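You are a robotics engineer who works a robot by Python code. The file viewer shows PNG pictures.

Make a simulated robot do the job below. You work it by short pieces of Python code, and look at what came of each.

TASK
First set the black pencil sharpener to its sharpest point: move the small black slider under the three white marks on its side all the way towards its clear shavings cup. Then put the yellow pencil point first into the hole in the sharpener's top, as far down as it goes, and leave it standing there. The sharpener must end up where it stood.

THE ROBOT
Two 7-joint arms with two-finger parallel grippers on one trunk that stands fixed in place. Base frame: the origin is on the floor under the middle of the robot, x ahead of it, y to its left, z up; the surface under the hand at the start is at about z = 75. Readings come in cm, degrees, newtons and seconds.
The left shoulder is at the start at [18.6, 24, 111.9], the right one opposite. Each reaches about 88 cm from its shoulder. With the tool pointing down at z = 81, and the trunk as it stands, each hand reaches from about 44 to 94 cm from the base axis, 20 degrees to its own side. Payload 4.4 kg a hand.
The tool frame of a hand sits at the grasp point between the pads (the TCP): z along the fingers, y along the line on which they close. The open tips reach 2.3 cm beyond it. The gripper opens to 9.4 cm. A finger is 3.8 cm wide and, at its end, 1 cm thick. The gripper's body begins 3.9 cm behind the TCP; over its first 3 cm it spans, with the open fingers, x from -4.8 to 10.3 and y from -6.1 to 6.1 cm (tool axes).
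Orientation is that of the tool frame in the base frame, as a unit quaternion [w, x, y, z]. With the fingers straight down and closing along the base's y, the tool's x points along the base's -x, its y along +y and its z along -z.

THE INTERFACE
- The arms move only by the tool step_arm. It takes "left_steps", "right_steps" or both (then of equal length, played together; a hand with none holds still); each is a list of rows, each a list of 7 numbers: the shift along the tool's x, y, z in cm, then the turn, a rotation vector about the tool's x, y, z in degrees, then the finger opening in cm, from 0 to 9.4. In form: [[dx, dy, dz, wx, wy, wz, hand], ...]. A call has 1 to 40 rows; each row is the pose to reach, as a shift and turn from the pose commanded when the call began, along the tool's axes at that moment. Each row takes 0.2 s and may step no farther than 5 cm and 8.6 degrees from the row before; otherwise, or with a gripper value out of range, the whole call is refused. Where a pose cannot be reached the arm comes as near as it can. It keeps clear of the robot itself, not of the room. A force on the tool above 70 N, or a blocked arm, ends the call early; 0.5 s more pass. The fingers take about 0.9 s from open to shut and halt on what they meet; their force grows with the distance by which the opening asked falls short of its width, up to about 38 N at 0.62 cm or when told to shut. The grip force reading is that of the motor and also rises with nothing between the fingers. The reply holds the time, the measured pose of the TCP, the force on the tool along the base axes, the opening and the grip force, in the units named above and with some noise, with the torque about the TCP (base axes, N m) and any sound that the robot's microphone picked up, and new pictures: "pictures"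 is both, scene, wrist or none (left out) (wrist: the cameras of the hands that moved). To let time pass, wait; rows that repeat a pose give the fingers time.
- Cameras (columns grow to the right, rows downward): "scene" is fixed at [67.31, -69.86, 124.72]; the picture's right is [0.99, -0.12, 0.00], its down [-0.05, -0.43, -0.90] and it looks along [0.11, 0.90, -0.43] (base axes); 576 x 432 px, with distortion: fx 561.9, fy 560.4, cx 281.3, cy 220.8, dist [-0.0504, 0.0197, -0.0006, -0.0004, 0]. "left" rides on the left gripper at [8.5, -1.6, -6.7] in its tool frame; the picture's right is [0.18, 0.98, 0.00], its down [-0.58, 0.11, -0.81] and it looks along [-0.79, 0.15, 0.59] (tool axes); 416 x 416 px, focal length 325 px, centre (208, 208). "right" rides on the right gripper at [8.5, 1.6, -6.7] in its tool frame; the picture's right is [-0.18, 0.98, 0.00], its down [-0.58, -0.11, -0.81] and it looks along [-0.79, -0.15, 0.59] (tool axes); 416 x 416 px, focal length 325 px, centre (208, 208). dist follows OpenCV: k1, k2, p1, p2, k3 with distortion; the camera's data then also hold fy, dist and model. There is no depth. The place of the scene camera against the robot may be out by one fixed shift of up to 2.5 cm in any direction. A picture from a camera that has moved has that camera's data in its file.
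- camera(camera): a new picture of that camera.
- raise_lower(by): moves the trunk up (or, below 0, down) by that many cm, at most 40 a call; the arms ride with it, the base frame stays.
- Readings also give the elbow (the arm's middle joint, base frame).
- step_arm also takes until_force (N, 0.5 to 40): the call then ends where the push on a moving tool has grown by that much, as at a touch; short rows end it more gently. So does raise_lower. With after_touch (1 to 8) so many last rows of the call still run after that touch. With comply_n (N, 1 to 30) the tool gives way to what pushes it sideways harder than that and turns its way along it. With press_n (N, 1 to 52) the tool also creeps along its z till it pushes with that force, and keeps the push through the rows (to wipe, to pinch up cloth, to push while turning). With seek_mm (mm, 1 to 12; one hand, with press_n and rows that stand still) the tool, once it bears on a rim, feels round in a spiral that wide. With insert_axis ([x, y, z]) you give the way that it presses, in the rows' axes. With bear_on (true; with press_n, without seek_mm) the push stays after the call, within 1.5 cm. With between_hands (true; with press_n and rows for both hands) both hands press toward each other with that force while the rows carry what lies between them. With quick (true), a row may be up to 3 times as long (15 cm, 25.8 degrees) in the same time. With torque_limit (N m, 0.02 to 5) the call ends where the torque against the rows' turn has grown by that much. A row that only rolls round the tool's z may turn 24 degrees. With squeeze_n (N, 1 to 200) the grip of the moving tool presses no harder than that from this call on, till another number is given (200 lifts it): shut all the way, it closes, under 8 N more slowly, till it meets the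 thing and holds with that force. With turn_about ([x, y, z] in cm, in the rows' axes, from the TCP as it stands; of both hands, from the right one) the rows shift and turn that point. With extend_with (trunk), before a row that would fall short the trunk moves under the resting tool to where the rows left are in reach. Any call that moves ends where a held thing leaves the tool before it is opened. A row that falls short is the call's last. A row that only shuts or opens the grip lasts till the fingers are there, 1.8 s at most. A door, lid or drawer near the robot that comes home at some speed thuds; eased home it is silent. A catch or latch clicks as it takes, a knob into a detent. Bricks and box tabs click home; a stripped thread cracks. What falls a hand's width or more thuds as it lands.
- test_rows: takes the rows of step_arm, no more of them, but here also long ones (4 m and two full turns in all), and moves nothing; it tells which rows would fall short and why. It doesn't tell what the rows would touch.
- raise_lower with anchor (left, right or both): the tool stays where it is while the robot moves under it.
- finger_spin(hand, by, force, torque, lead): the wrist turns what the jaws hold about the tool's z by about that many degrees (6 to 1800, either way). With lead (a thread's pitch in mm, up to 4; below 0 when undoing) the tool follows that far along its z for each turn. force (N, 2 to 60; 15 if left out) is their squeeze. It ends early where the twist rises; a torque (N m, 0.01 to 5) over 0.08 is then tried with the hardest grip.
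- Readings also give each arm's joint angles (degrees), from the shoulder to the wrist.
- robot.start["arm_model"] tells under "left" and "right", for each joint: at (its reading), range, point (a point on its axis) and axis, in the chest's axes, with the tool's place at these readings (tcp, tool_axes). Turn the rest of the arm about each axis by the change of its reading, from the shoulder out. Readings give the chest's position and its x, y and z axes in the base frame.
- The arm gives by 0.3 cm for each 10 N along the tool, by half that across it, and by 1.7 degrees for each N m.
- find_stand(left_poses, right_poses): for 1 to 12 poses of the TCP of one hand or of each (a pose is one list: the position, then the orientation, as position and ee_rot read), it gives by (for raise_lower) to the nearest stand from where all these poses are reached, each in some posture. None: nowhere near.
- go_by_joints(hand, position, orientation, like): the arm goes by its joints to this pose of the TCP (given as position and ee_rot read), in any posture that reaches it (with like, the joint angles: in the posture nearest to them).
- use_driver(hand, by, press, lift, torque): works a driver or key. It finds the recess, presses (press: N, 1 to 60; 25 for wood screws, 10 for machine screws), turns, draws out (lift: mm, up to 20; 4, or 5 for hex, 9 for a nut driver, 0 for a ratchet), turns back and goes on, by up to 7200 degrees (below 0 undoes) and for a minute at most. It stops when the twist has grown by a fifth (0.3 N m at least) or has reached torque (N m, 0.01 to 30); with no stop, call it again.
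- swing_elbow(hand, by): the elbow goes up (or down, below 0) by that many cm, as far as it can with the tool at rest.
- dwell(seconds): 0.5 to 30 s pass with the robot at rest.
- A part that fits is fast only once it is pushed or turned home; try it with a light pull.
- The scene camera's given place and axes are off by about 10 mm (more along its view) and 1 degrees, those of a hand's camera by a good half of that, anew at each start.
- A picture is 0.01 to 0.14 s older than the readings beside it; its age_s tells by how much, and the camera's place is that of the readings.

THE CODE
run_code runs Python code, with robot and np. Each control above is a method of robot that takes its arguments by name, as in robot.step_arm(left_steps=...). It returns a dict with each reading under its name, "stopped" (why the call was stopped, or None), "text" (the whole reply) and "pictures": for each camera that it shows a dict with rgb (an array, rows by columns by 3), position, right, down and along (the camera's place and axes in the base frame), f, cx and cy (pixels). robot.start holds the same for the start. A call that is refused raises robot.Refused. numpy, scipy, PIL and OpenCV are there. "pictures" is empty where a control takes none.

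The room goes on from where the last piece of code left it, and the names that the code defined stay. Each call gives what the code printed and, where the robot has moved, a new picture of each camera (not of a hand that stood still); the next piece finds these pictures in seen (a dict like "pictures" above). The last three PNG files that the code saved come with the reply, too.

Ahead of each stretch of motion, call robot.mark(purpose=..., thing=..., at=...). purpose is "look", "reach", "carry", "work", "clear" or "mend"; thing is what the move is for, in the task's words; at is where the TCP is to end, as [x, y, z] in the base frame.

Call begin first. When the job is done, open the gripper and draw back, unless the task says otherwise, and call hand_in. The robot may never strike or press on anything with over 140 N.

Request:
begin()

```text
The code runs in /workdir/runs/start0.
t: 0.0
left_position: [46.28, 24.01, 105.58]
left_ee_rot: [0.0, 0.0, 1.0, 0.0]
left_contact_force: [0.4, -0.5, -0.2]
left_moment: [0.04, 0.01, 0.0]
left_width: 9.4
left_finger_force: 0.1
left_joint angles: [76.6, 82.7, -25.5, 142.1, 107.4, -104.0, 80.2]
left_elbow: [37.68, 56.29, 112.56]
right_position: [52.04, -26.17, 102.01]
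right_ee_rot: [0.0, 0.0, 1.0, 0.0]
right_contact_force: [0.3, 0.6, 0.6]
right_moment: [0.0, 0.01, 0.03]
right_width: 9.4
right_finger_force: 0.0
right_joint angles: [69.8, 80.7, -26.9, 133.5, 97.1, -103.6, 69.3]
right_elbow: [37.23, -56.37, 109.99]
trunk travel left (down, up): [-13.0, 25.8]
chest position: [14.13, 0.13, 112.21]
chest axes: [[0.9035, -0.0002, -0.4286], [0.0002, 1.0, 0.0], [0.4286, -0.0001, 0.9035]]
at 0 s; pictures: scene, right, left
```

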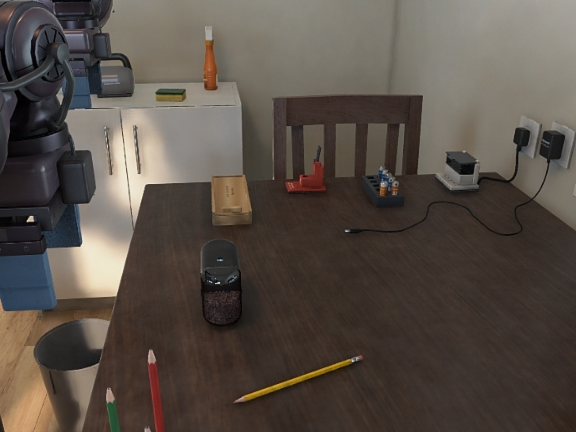

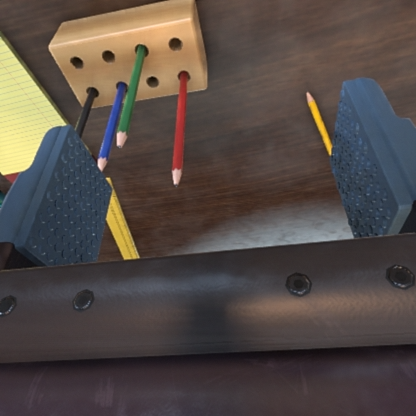

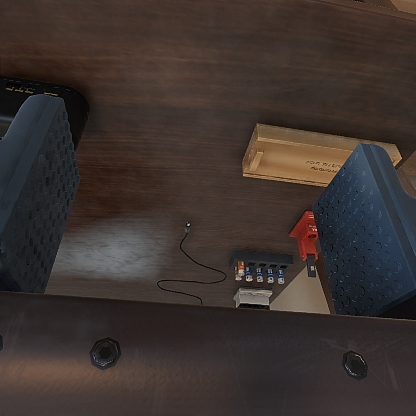

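```python
import cv2, json
from PIL import Image
print(robot.start.keys())
P=robot.start['pictures']
for k,v in P.items():
    print(k,{a:(b if a!='rgb' else b.shape) for a,b in v.items()})
print(robot.start['arm_model'])
def save(img,name,box=None,s=3,gamma=1.0):
    a=img
    if box: a=a[box[1]:box[3],box[0]:box[2]]
    a=(255*(a/255.)**gamma).astype(np.uint8)
    a=cv2.resize(a,None,fx=s,fy=s,interpolation=cv2.INTER_CUBIC)
    Image.fromarray(a).save(name)
save(P['scene']['rgb'],'a.png',(170,220,280,340),8,0.6)
save(P['left']['rgb'],'b.png',(0,50,130,180),7,0.6)
save(P['scene']['rgb'],'c.png',None,2,0.7)
```

```text
dict_keys(['stopped', 'text', 't', 'left_position', 'left_ee_rot', 'left_contact_force', 'left_moment', 'left_width', 'left_finger_force', 'left_joint angles', 'left_elbow', 'right_position', 'right_ee_rot', 'right_contact_force', 'right_moment', 'right_width', 'right_finger_force', 'right_joint angles', 'right_elbow', 'trunk travel left (down, up)', 'chest position', 'chest axes', 'pictures', 'arm_model'])
scene {'position': array([ 67.31, -69.86, 124.72]), 'right': array([ 0.9924, -0.1229,  0.    ]), 'down': array([-0.0528, -0.4263, -0.9031]), 'along': array([ 0.111 ,  0.8962, -0.4295]), 'f': 561.9, 'cx': 281.3, 'cy': 220.8, 'fy': 560.4, 'dist': array([-0.0504,  0.0197, -0.0006, -0.0004,  0.    ]), 'model': 'radial', 'age_s': 0.078, 'rgb': (432, 576, 3)}
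right {'position': array([ 43.52, -24.85, 108.82]), 'right': array([1.857e-01, 9.826e-01, 8.000e-04]), 'down': array([ 0.5811, -0.1105,  0.8062]), 'along': array([ 0.7924, -0.1492, -0.5916]), 'f': 324.9, 'cx': 208.0, 'cy': 208.0, 'age_s': 0.086, 'rgb': (416, 416, 3)}
left {'position': array([ 37.99,  22.54, 112.5 ]), 'right': array([-1.831e-01,  9.831e-01,  3.000e-04]), 'down': array([0.5822, 0.1082, 0.8059]), 'along': array([ 0.7922,  0.1478, -0.5921]), 'f': 324.9, 'cx': 208.0, 'cy': 208.0, 'age_s': 0.08, 'rgb': (416, 416, 3)}
{'left': {'at': [76.57, 82.7, -25.54, 142.08, 107.4, -104.02, 80.2], 'range': [[-66.0, 170.0], [-23.0, 147.0], [-147.0, 147.0], [2.0, 144.0], [-164.0, 164.0], [-115.0, 115.0], [-172.0, 172.0]], 'point': [[2.0, 17.08, 0.0], [4.13, 23.98, 1.6], [8.65, 34.07, 3.59], [21.09, 56.32, 10.44], [23.86, 46.49, 15.74], [24.92, 24.02, 22.55], [27.27, 24.02, 17.58]], 'axis': [[0.0, -0.9553, -0.2955], [0.2322, -0.2874, 0.9292], [-0.4032, -0.8979, -0.177], [0.6986, -0.177, -0.6933], [-0.0452, 0.9561, -0.2897], [-0.8903, -0.17, -0.4224], [-0.4286, 0.0, 0.9035]], 'slides': [False, False, False, False, False, False, False], 'tcp': [31.86, 24.02, 7.91], 'tool_axes': [[-0.9035, 0.0002, -0.4286], [0.0002, 1.0, 0.0001], [0.4286, 0.0, -0.9035]]}, 'right': {'at': [69.79, 80.67, -26.85, 133.48, 97.14, -103.58, 69.26], 'range': [[-66.0, 170.0], [-23.0, 147.0], [-147.0, 147.0], [2.0, 144.0], [-164.0, 164.0], [-115.0, 115.0], [-172.0, 172.0]], 'point': [[2.0, -17.08, 0.0], [4.05, -24.06, 1.37], [8.76, -34.17, 2.68], [21.92, -56.5, 7.67], [26.71, -47.65, 13.24], [31.66, -26.29, 21.7], [34.02, -26.29, 16.73]], 'axis': [[0.0, -0.9553, 0.2955], [-0.3455, -0.2773, -0.8965], [0.419, -0.9004, 0.117], [-0.5931, -0.1738, 0.7862], [0.2106, 0.909, 0.3598], [0.8448, -0.3544, 0.4009], [0.4287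, 0.0, -0.9035]], 'slides': [False, False, False, False, False, False, False], 'tcp': [38.6, -26.29, 7.06], 'tool_axes': [[-0.9035, 0.0003, -0.4287], [0.0002, 1.0, 0.0001], [0.4287, 0.0, -0.9035]]}}
at 0 s; pictures: a.png, b.png, c.png
```

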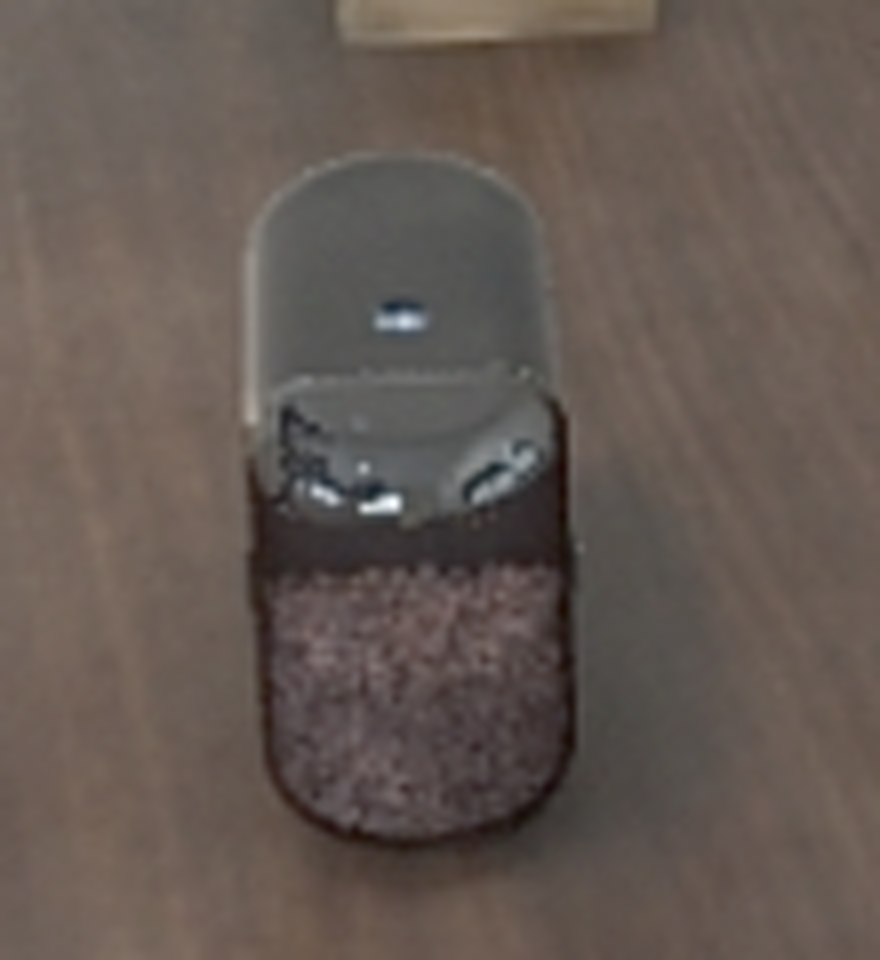

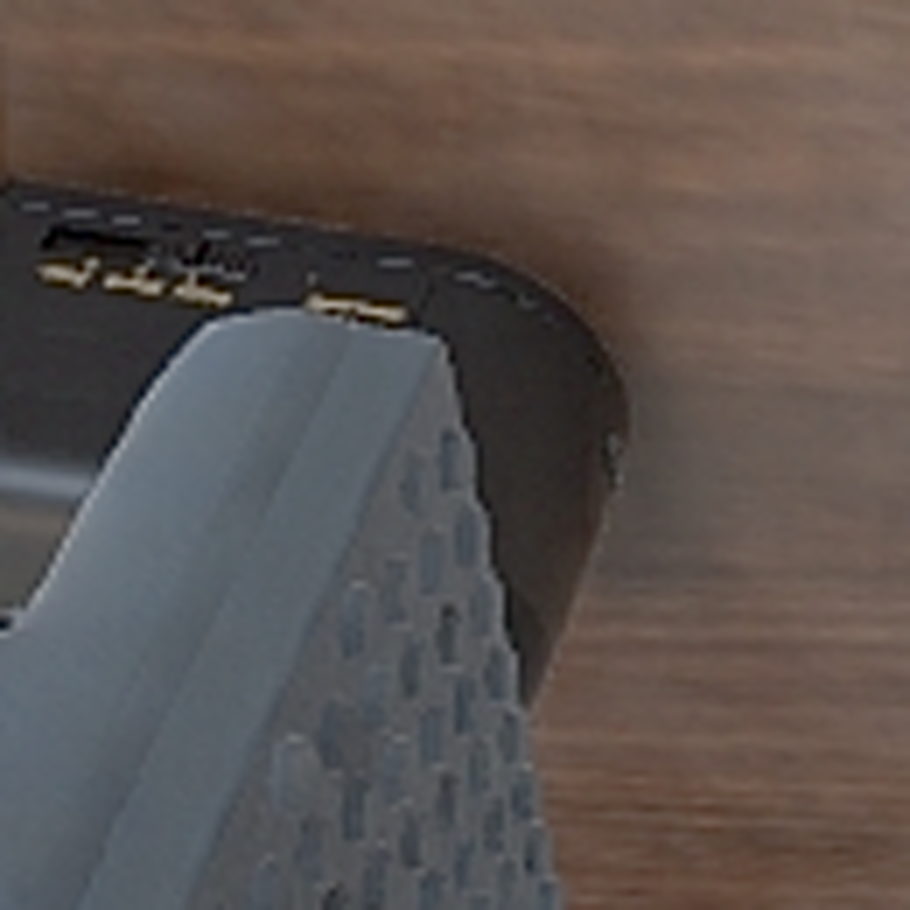

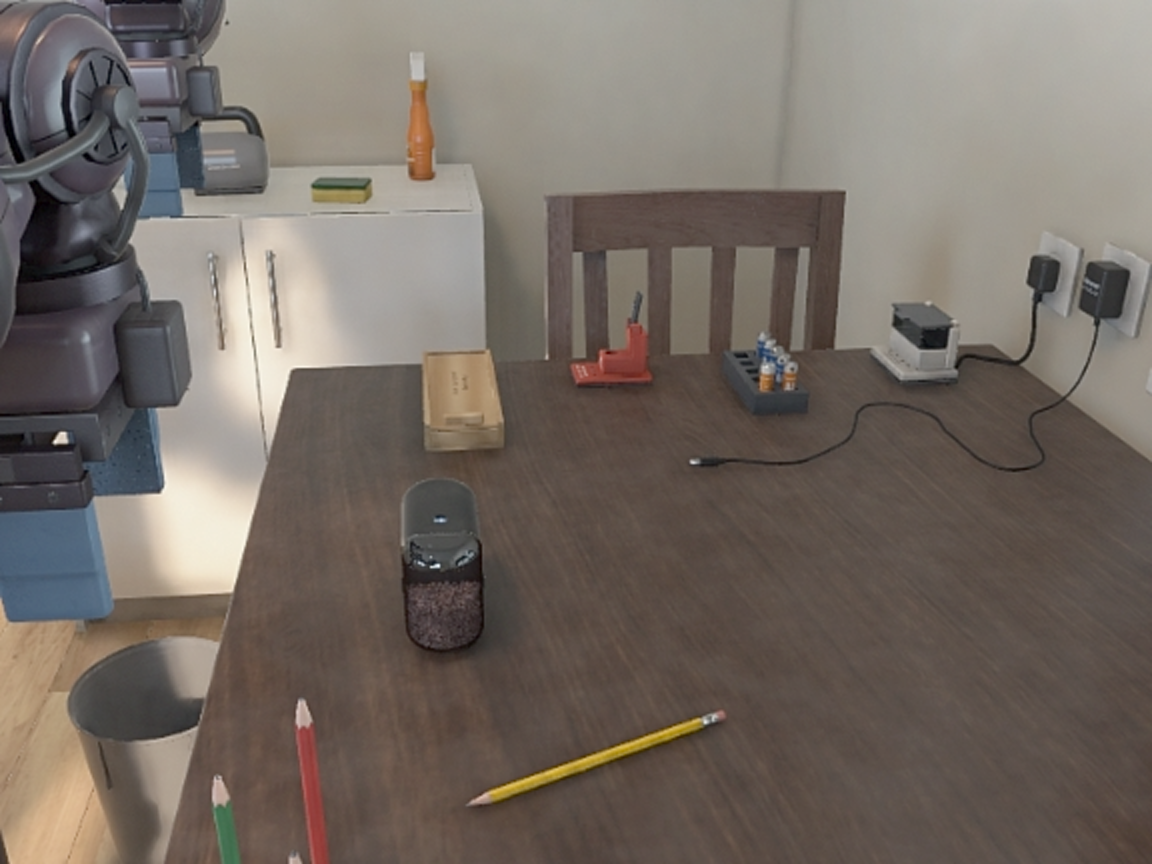

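```python
from scipy.spatial.transform import Rotation as Rot
def ray(p,u,v):
    if 'dist' in p:
        K=np.array([[p['f'],0,p['cx']],[0,p['fy'],p['cy']],[0,0,1.]])
        x,y=cv2.undistortPoints(np.array([[[u,v]]],float),K,np.array(p['dist'],float))[0,0]
    else:
        x=(u-p['cx'])/p['f']; y=(v-p['cy'])/p['f']
    d=np.array(p['along'])+x*np.array(p['right'])+y*np.array(p['down'])
    return np.array(p['position'],float),d/np.linalg.norm(d)
def onz(p,u,v,z):
    o,d=ray(p,u,v); return o+d*(z-o[2])/d[2]
def proj(p,X):
    X=np.array(X,float)-p['position']
    c=np.array([X@p['right'],X@p['down'],X@p['along']])
    x,y=c[0]/c[2],c[1]/c[2]
    if 'dist' in p:
        k1,k2,p1,p2,k3=p['dist']; r=x*x+y*y; s=1+k1*r+k2*r*r
        x,y=x*s+2*p1*x*y+p2*(r+2*x*x),y*s+p1*(r+2*y*y)+2*p2*x*y
        return np.array([p['f']*x+p['cx'],p['fy']*y+p['cy']])
    return np.array([p['f']*x+p['cx'],p['f']*y+p['cy']])
def tri(obs):
    A=np.zeros((3,3));b=np.zeros(3);rs=[]
    for p,u,v in obs:
        o,d=ray(p,u,v);M=np.eye(3)-np.outer(d,d);A+=M;b+=M@o;rs.append((o,M))
    X=np.linalg.solve(A,b)
    return X,[round(float(np.linalg.norm(M@(X-o))),2) for o,M in rs]
np.set_printoptions(precision=2,suppress=True)
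S=P['scene'];L=P['left'];Rr=P['right']
print('pencil tip',onz(S,233.5,402.5,75.4),onz(Rr,307,92,75.4),tri([(S,233.5,402.5),(Rr,307,92)]))
print('pencil end',onz(S,362,357.5,75.4))
print('pencil R',onz(Rr,331,152,75.4))
print('cup bottom front',onz(S,222,325,75))
print('usb',tri([(S,345,231),(L,188,222)]))
print('box corner',tri([(S,212.5,225),(L,257,123)]),onz(S,212.5,225,75),onz(L,257,123,75))
for z in (80,81,82,83,84):
    print(z,'hole',onz(S,220,259.5,z),'back',onz(S,219,239,z),'l',onz(S,201,268,z),'r',onz(S,240,268,z),'front',onz(S,221,285,z))
print('L bottom edge',onz(L,1,76,75),onz(L,60,84,75))
print('holder',[onz(Rr,u,v,75) for u,v in [(60,20),(194,0),(209,88)]])
print('red tip',tri([(S,151,349),(Rr,175,185)]),'green',tri([(S,109,387),(Rr,120,147)]))
save(Rr['rgb'][::-1,::-1],'a.png',None,2,0.7)
save(L['rgb'][::-1,::-1],'b.png',None,2,0.6)
```

```text
pencil tip [ 67.92 -17.57  75.4 ] [ 67.91 -17.64  75.4 ] (array([ 67.9 , -17.63,  75.43]), [0.02, 0.02])
pencil end [ 85.59 -11.2   75.4 ]
pencil R [ 78.42 -13.78  75.4 ]
cup bottom front [66.99 -0.86 75.  ]
usb (array([92.59, 28.47, 75.11]), [0.57, 0.57])
box corner (array([66.33, 34.93, 74.7 ]), [0.41, 0.41]) [66.06 33.63 75.  ] [66.59 35.05 75.  ]
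80 hole [67.22 10.15 80.  ] back [67.23 17.46 80.  ] l [64.17  7.77 80.  ] r [70.28  7.03 80.  ] front [67.17  2.32 80.  ]
81 hole [67.22  8.36 81.  ] back [67.23 15.51 81.  ] l [64.24  6.03 81.  ] r [70.21  5.31 81.  ] front [67.17  0.71 81.  ]
82 hole [67.22  6.57 82.  ] back [67.23 13.56 82.  ] l [64.31  4.3  82.  ] r [70.15  3.59 82.  ] front [67.18 -0.9  82.  ]
83 hole [67.23  4.78 83.  ] back [67.24 11.6  83.  ] l [64.38  2.56 83.  ] r [70.08  1.87 83.  ] front [67.18 -2.52 83.  ]
84 hole [67.23  3.   84.  ] back [67.24  9.65 84.  ] l [64.45  0.83 84.  ] r [70.01  0.15 84.  ] front [67.18 -4.13 84.  ]
L bottom edge [65.4   1.24 75.  ] [65.22  8.32 75.  ]
holder [array([ 55.39, -41.88,  75.  ]), array([ 56.11, -28.54,  75.  ]), array([ 65.51, -28.86,  75.  ])]
red tip (array([ 60.74, -30.29,  93.92]), [0.31, 0.31]) green (array([ 57.47, -33.29,  92.77]), [0.26, 0.26])
at 0 s; pictures: a.png, b.png
```

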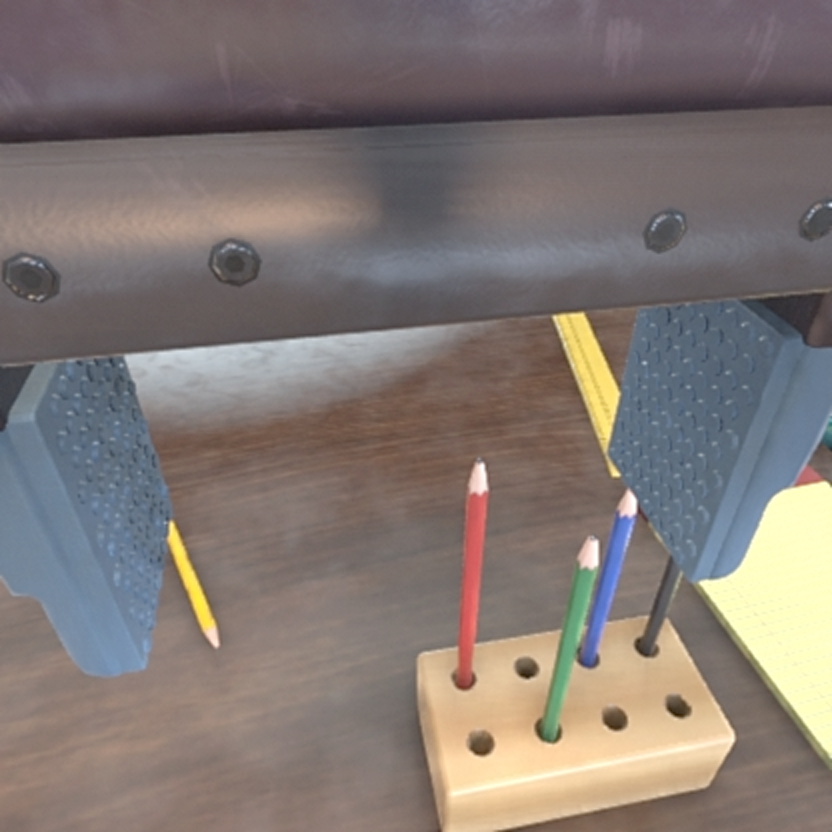

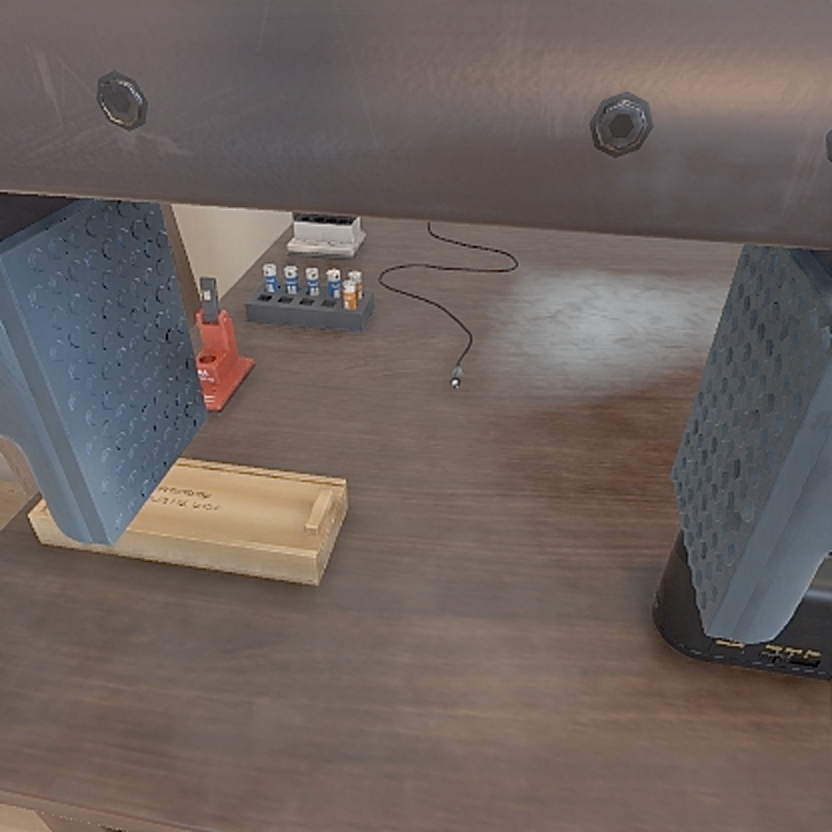

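```python
def onx(p,u,v,x):
    o,d=ray(p,u,v); return o+d*(x-o[0])/d[0]
for x in (64.2,64.6,65.0):
    print(x,[onx(L,u,v,x) for u,v in [(6,84),(35.7,87.4),(28.6,86.9),(10,88.9),(29.3,92.1),(28.6,83.3),(2,118)]])
def avg(cam,n=8):
    ps=[robot.camera(camera=cam)['pictures'][cam] for i in range(n)]
    p=dict(ps[-1]); p['rgb']=np.mean([q['rgb'].astype(float) for q in ps],0); return p
S0=avg('scene');L0=avg('left');R0=avg('right')
save(S0['rgb'],'a.png',(185,230,260,335),10,0.5)
save(L0['rgb'][::-1,::-1],'b.png',(316,270,416,350),10,0.5)
save(S0['rgb'],'c.png',(0,120,130,330),5,0.6)
print(onx(S,201.5,289,64.1),onx(S,201.5,296,64.1))
```

```text
64.2 [array([64.2 ,  3.2 , 78.01]), array([64.2 ,  6.43, 77.79]), array([64.2 ,  5.67, 77.91]), array([64.2,  3.9, 78.8]), array([64.2 ,  6.03, 78.85]), array([64.2 ,  5.46, 77.22]), array([64.2 ,  4.8 , 83.89])]
64.6 [array([64.6 ,  2.9 , 77.48]), array([64.6 ,  6.19, 77.26]), array([64.6 ,  5.41, 77.38]), array([64.6 ,  3.62, 78.28]), array([64.6 ,  5.78, 78.34]), array([64.6 ,  5.2 , 76.68]), array([64.6 ,  4.53, 83.45])]
65.0 [array([65.  ,  2.6 , 76.96]), array([65.  ,  5.94, 76.73]), array([65.  ,  5.15, 76.85]), array([65.  ,  3.33, 77.77]), array([65.  ,  5.53, 77.82]), array([65.  ,  4.94, 76.15]), array([65.  ,  4.26, 83.01])]
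[64.1   5.69 77.41] [64.1   3.84 77.31]
at 0 s; pictures: a.png, b.png, c.png
```

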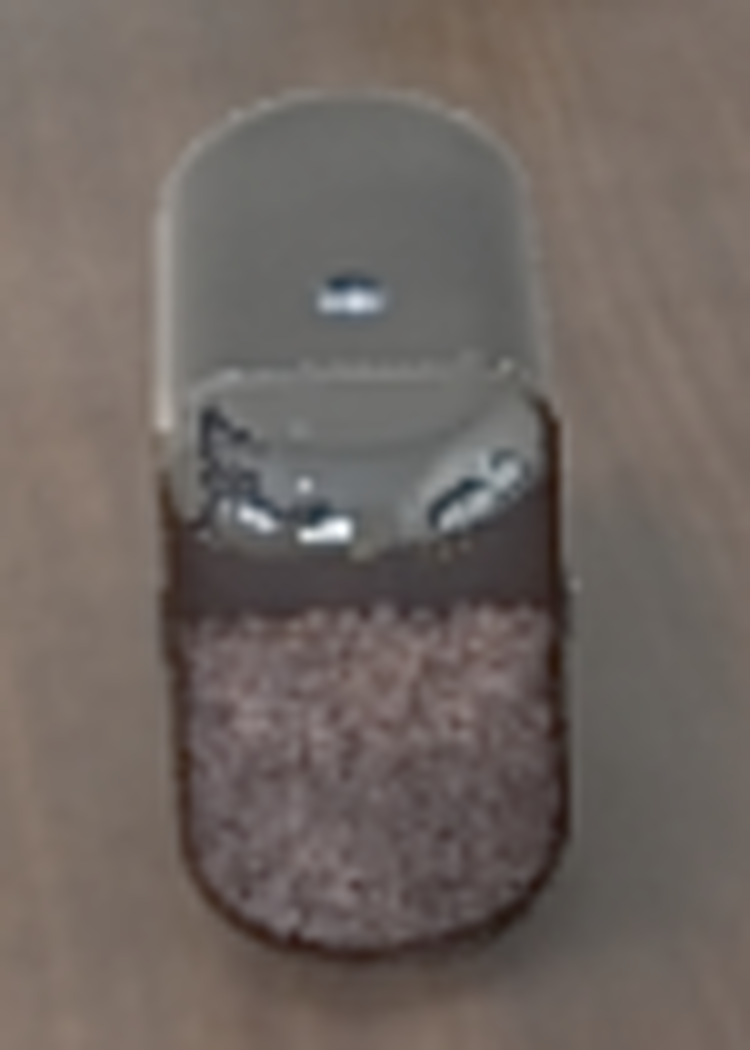

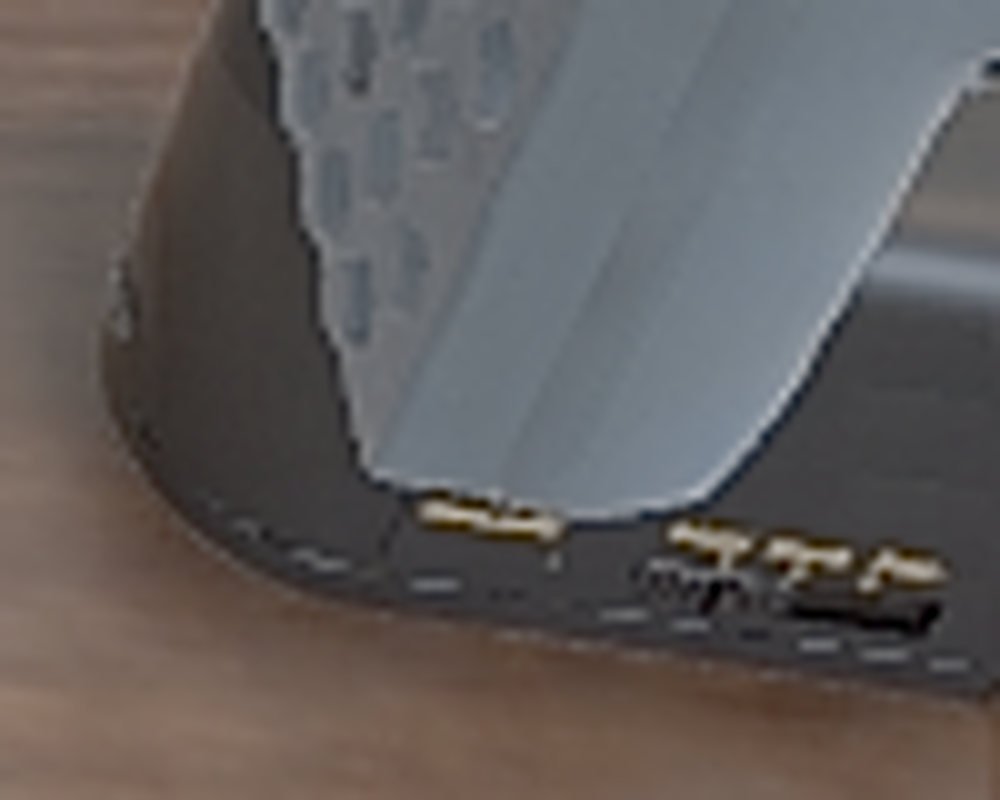

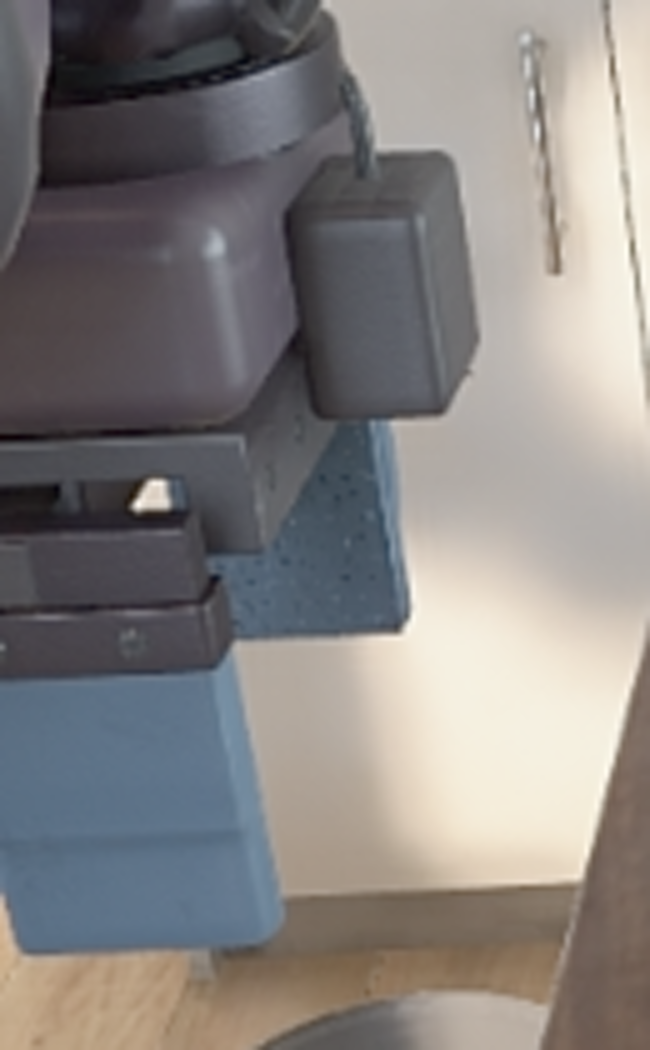

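```python
def ony(p,u,v,y):
    o,d=ray(p,u,v); return o+d*(y-o[1])/d[1]
T=np.array(robot.start['right_position'])
def c(u,v): return (u/5-0.5,120+v/5-0.5)
for nm,uv,y in [('near tip L',(18,952),-5.7),('near tip R',(262,945),-5.7),('near tip R in',(284,915),-4.7),('step',(240,832),-6),('finger top',(222,670),-6.1),('far tip R',(402,630),4.7),
   ('rail near top',(245,435),-5),('rail near bot',(258,550),-5),('body near R bot',(245,420),-5),('body near R top',(222,235),-5),('box near bot L',(318,418),-1.5),('box near bot R',(440,415),-1.5),('box near top R',(425,210),-1.5),('box far bot',(478,340),1.5),('ring',(345,120),0)]:
    print(nm,ony(S,*c(*uv),T[1]+y)-T)
print('table edge',onz(S,85,425,75),onz(S,146,186,75))
# fingers in the hand cameras
TL=np.array(robot.start['left_position'])
print([ony(L,u,v,TL[1]+y)-TL for u,v,y in [(63,98,-4.7),(79,178,-4.7),(361,144,4.7),(313,208,4.7)]])
print([ony(Rr,u,v,T[1]+y)-T for u,v,y in [(70,125,-4.7),(112,186,-4.7),(343,81,4.7),(331,158,4.7)]])
save(S0['rgb'],'a.png',(0,0,150,130),7,0.6)
save(L0['rgb'],'b.png',None,2.5,0.6)
save(R0['rgb'],'c.png',None,2.5,0.6)
```

```text
near tip L [-1.6  -5.7  -1.86]
near tip R [ 2.05 -5.7  -2.01]
near tip R in [ 2.14 -4.7  -2.12]
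step [ 2.19 -6.    0.23]
finger top [ 2.45 -6.1   3.06]
far tip R [ 2.19  4.7  -1.95]
rail near top [ 3.08 -5.    6.31]
rail near bot [ 2.95 -5.    4.45]
body near R bot [ 3.12 -5.    6.54]
body near R top [ 3.29 -5.    9.37]
box near bot L [ 3.14 -1.5   5.05]
box near bot R [ 5.02 -1.5   5.  ]
box near top R [ 5.29 -1.5   8.43]
box far bot [5.11 1.5  5.08]
ring [3.93 0.   9.45]
table edge [ 50.41 -18.86  75.  ] [50.62 56.99 75.  ]
[array([-1.62, -4.7 , -1.61]), array([ 2.09, -4.7 , -1.61]), array([-2.1 ,  4.7 , -0.94]), array([ 1.43,  4.7 , -0.93])]
[array([-2.2 , -4.7 , -2.11]), array([ 1.21, -4.7 , -2.2 ]), array([-1.34,  4.7 , -3.33]), array([ 2.38,  4.7 , -3.27])]
at 0 s; pictures: a.png, b.png, c.png
```

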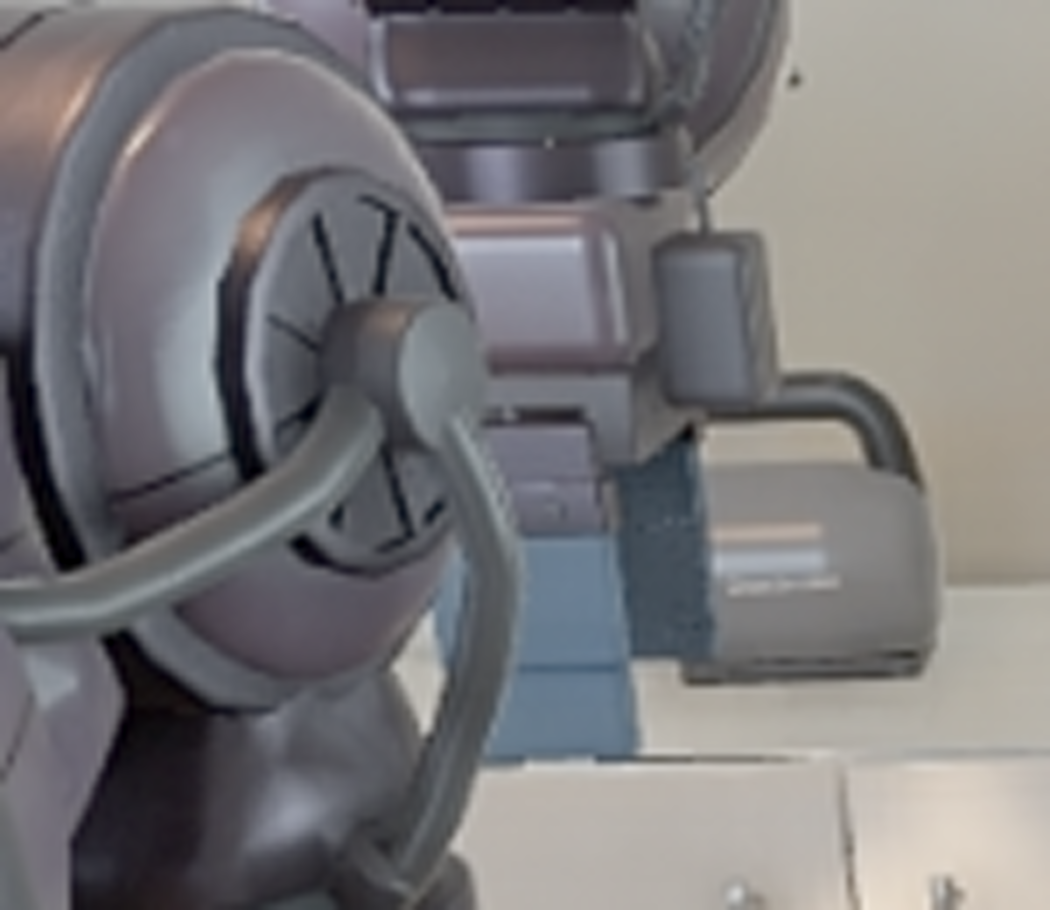

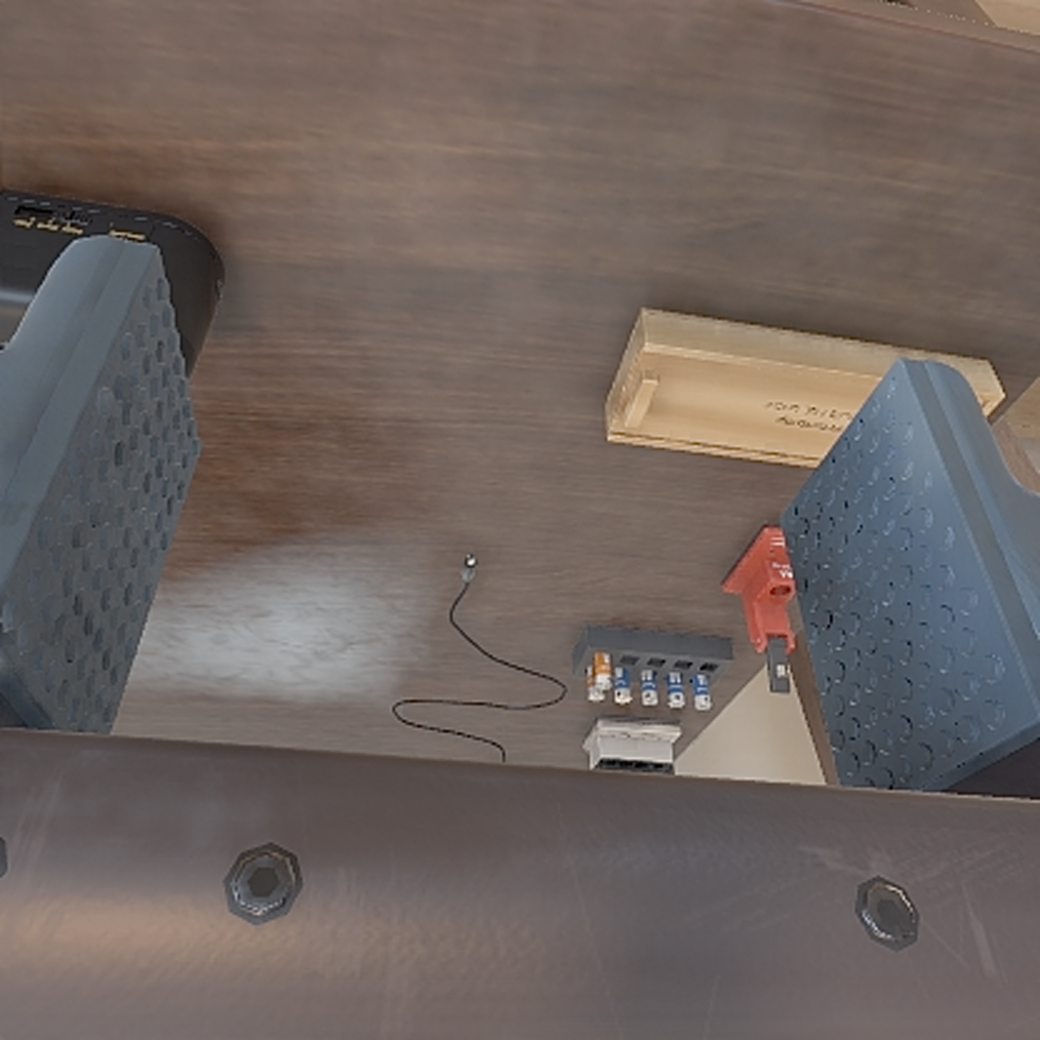

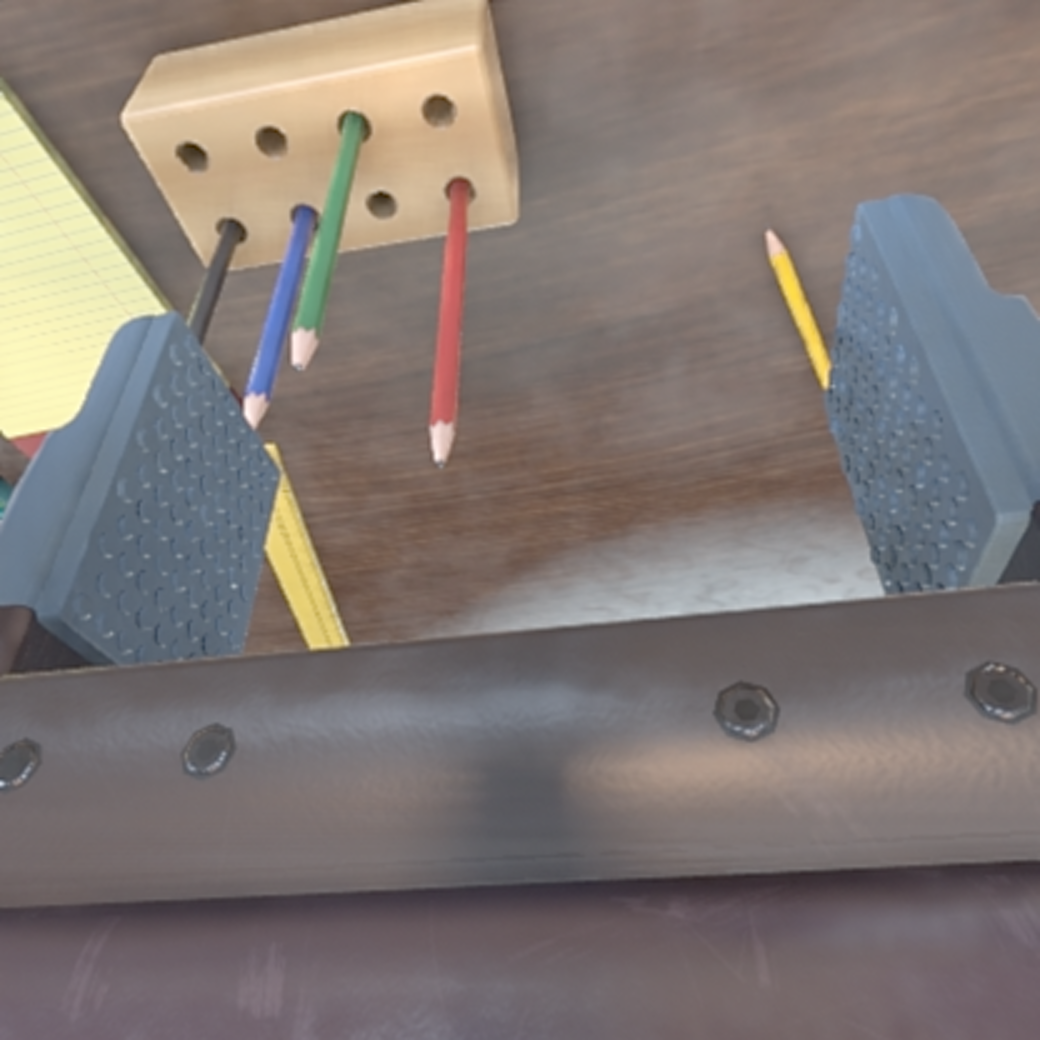

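```python
def q2R(q): return Rot.from_quat([q[1],q[2],q[3],q[0]])
def R2q(R):
    q=R.as_quat(); return [float(q[3]),float(q[0]),float(q[1]),float(q[2])]
def ori(yaw,pitch): return Rot.from_euler('z',yaw,degrees=True)*Rot.from_euler('y',180-pitch,degrees=True)
cmd={h:[np.array(robot.start[h+'_position'],float),q2R(robot.start[h+'_ee_rot']),9.4] for h in ('left','right')}
def rows_of(h,poses):
    p0,R0_,w0=cmd[h]
    return [[*map(float,R0_.inv().apply(np.array(p)-p0)),*map(float,(R0_.inv()*R).as_rotvec(degrees=True)),float(w)] for p,R,w in poses]
def ease(n,ramp=0.3):
    t=(np.arange(n)+.5)/n
    v=np.minimum(1,np.minimum(t,1-t)/ramp); return np.cumsum(v)/v.sum()
def path(h,p,R=None,w=None,n=8,via=None,start=None,ramp=0.3):
    p0,R0_,w0=start or cmd[h]
    R=R0_ if R is None else R; w=w0 if w is None else w; p=np.array(p,float)
    rv=(R0_.inv()*R).as_rotvec(); out=[]
    for s in ease(n,ramp):
        pts=[p0]+[np.array(v,float) for v in (via or [])]+[p]
        while len(pts)>1: pts=[a+(b-a)*s for a,b in zip(pts,pts[1:])]
        out.append((pts[0],R0_*Rot.from_rotvec(rv*s),min(9.4,max(0,w0+(w-w0)*s))))
    return out
last=robot.start
def run(h,poses,**kw):
    global last
    r=robot.step_arm(**{h+'_steps':rows_of(h,poses)},**kw); last=r
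    if r['stopped'] or 'press_n' in kw or 'comply_n' in kw:
        cmd[h]=[np.array(r[h+'_position'],float),q2R(r[h+'_ee_rot']),poses[-1][2]]
    else: cmd[h]=[np.array(poses[-1][0],float),poses[-1][1],poses[-1][2]]
    print('t',r['t'],'stop',r['stopped'],{k[len(h)+1:]:v for k,v in r.items() if k.startswith(h)})
    return r
views={'left':[],'right':[]}
def snap(cam,n=6):
    rs=[robot.camera(camera=cam) for i in range(n)]
    ps=[r['pictures'][cam] for r in rs]
    p=dict(ps[-1]); p['rgb']=np.mean([q['rgb'].astype(float) for q in ps],0)
    for k in ('position','right','down','along'): p[k]=np.mean([q[k] for q in ps],0)
    return p
views['left'].append(L0);views['right'].append(R0)
A=path('left',[54,8.5,95],ori(-5,6),9.4,n=9)
B=path('left',[58.5,4.8,80],ori(-8,15),5.0,n=8,start=A[-1])
C=path('left',[61.5,4.8,78.4],ori(-8,15),5.0,n=3,start=B[-1])
D=path('left',[61.5,1.5,78.4],ori(-8,15),5.0,n=3,start=C[-1])
t=robot.test_rows(left_steps=rows_of('left',A+B+C+D)); print(t['text'])
```

```text
every row is in reach
at 0 s; pictures: scene
```

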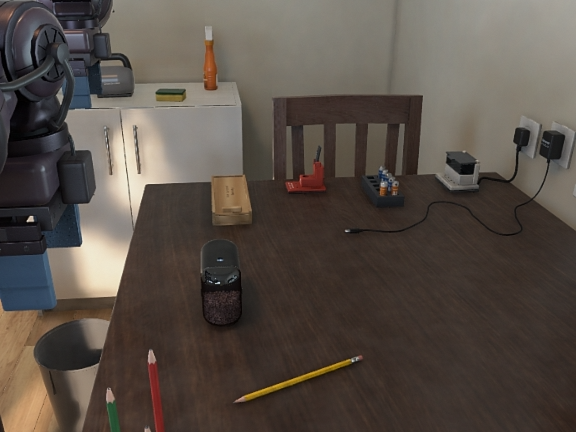

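```python
robot.mark(purpose='reach',thing='small black slider of the pencil sharpener',at=[61.5,4.8,78.4])
r=run('left',A)
L1=snap('left');S1=snap('scene')
save(L1['rgb'][::-1,::-1],'a.png',None,2.5,0.55)
```

```text
t 2.3 stop None {'position': [54.0, 8.76, 95.09], 'ee_rot': [0.052, 0.045, 0.998, 0.0], 'contact_force': [-0.1, 0.7, 0.0], 'moment': [-0.02, -0.01, 0.05], 'width': 9.4, 'finger_force': 0.0, 'joint angles': [90.8, 54.9, -58.3, 129.2, 78.7, -98.6, 86.3], 'elbow': [50.72, 43.08, 106.43], "joints allow a turn about the tool's z of": [260.0, -90.0]}
at 2 s; pictures: scene, left, a.png
```

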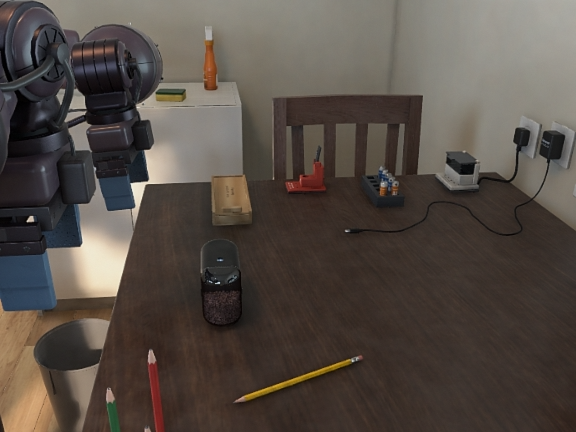

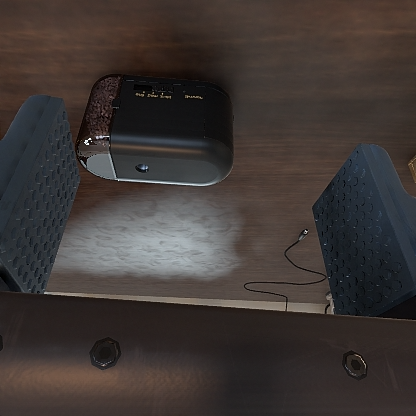

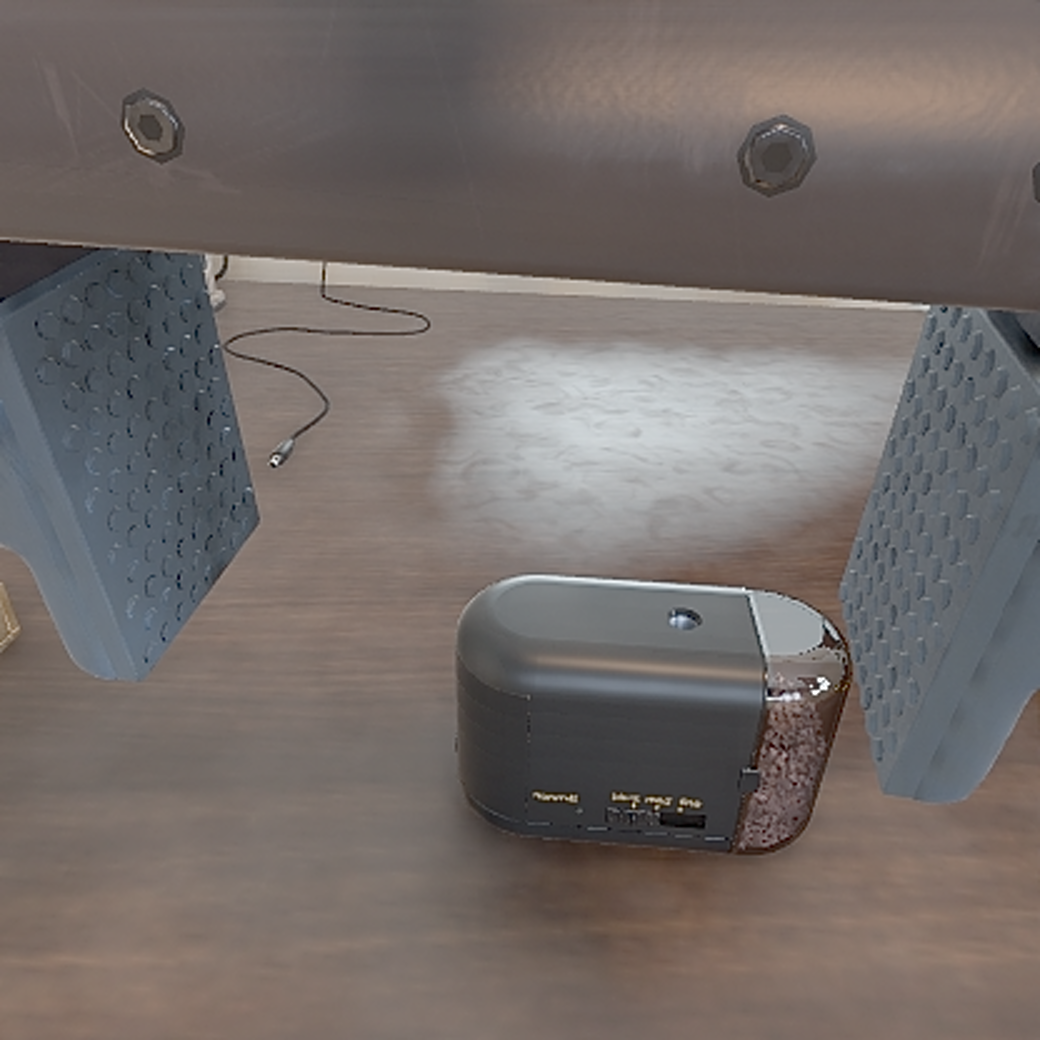

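```python
views['left'].append(L1)
def zoom(p,name,box,s=8,gamma=0.55,pts=None,flip=False,step=10):
    a=p['rgb'][box[1]:box[3],box[0]:box[2]]
    a=np.clip(255*(a/255.)**gamma,0,255).astype(np.uint8)
    a=cv2.resize(a,None,fx=s,fy=s,interpolation=cv2.INTER_CUBIC)
    if flip: a=a[::-1,::-1].copy()
    H,W=a.shape[:2]
    def m(u,v):
        x,y=(u-box[0]+.5)*s-.5,(v-box[1]+.5)*s-.5
        return (int(round(W-1-x)),int(round(H-1-y))) if flip else (int(round(x)),int(round(y)))
    for u in range(-(-box[0]//step)*step,box[2],step):
        x=m(u,0)[0]; cv2.line(a,(x,0),(x,8),(255,255,0),1); cv2.putText(a,str(u),(x-12,22),0,0.42,(255,255,0),1)
    for v in range(-(-box[1]//step)*step,box[3],step):
        y=m(0,v)[1]; cv2.line(a,(0,y),(8,y),(255,255,0),1); cv2.putText(a,str(v),(10,y+4),0,0.42,(255,255,0),1)
    for q in (pts if pts is not None else []):
        cv2.drawMarker(a,m(*q),(0,255,0),cv2.MARKER_CROSS,9,1)
    Image.fromarray(a).save(name)
zoom(L1,'a.png',(110,68,210,118),10,flip=True)
zoom(L1,'b.png',(100,140,180,190),12,flip=True)
zoom(S1,'c.png',(195,235,245,305),14)
print(L1['position'],robot.camera(camera='left').keys())
```

```text
[ 44.71   8.03 100.79] dict_keys(['stopped', 'text', 'taken', 'pictures'])
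at 2 s; pictures: a.png, b.png, c.png
```

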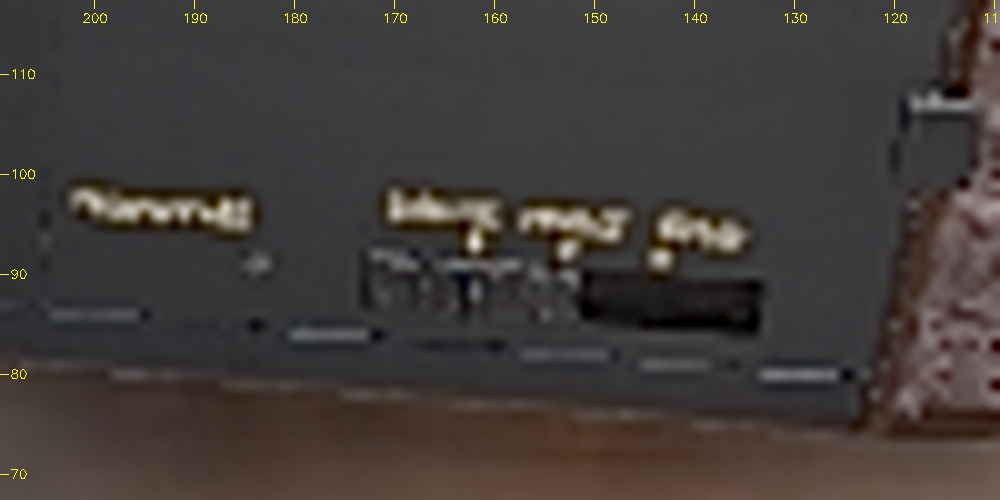

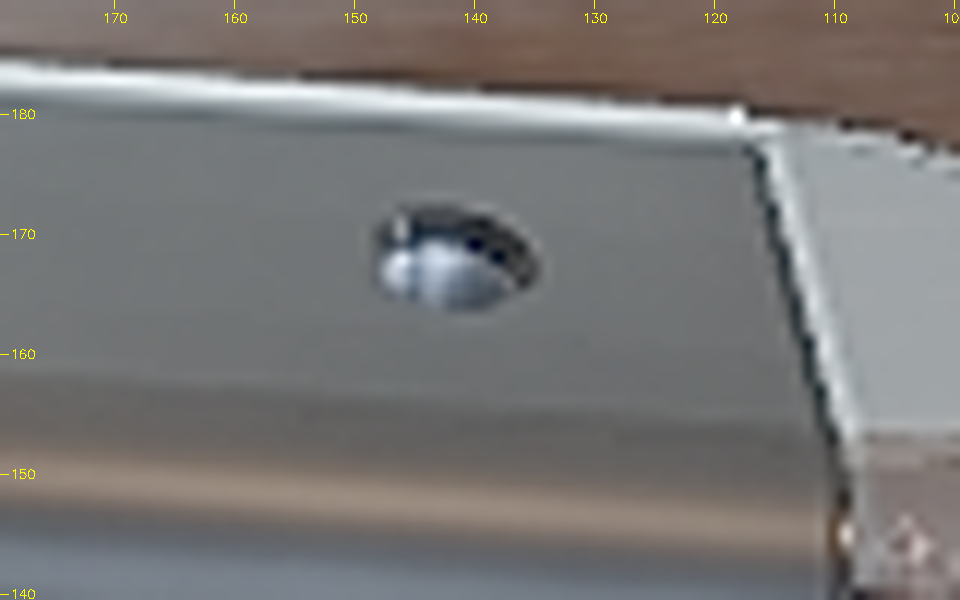

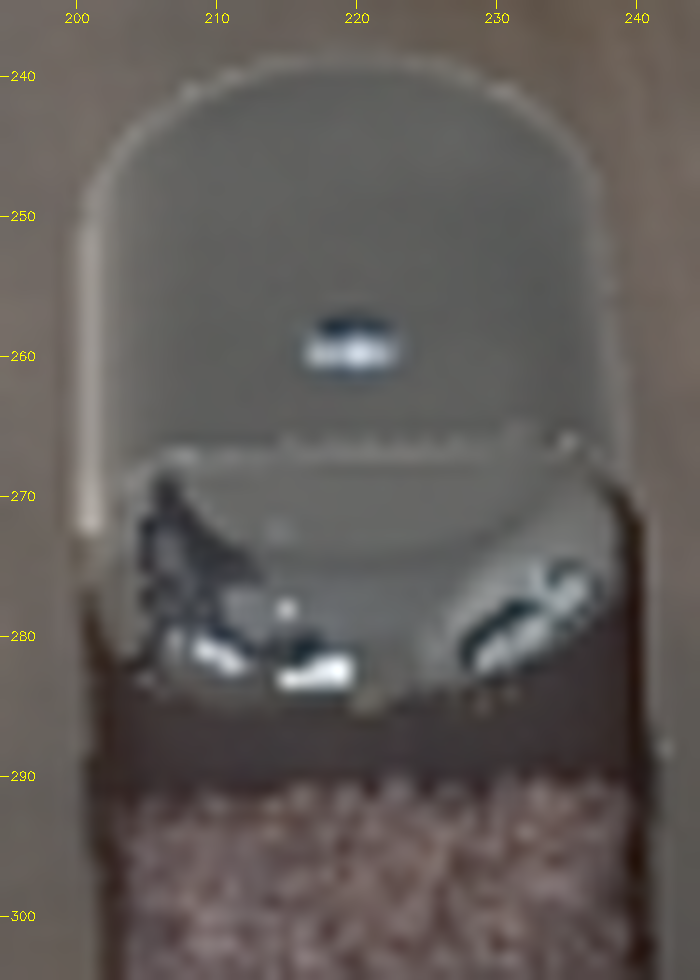

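```python
print('hole',tri([(L1,141.7,168),(S1,219.7,259)]))
zoom(L0,'a.png',(0,68,70,108),14,flip=True)
zoom(L0,'b.png',(20,85,100,195),9,flip=True)
zoom(L1,'c.png',(300,130,400,220),10,flip=True)
```

```text
hole (array([67.3 ,  4.13, 83.63]), [0.19, 0.19])
at 2 s; pictures: a.png, b.png, c.png
```

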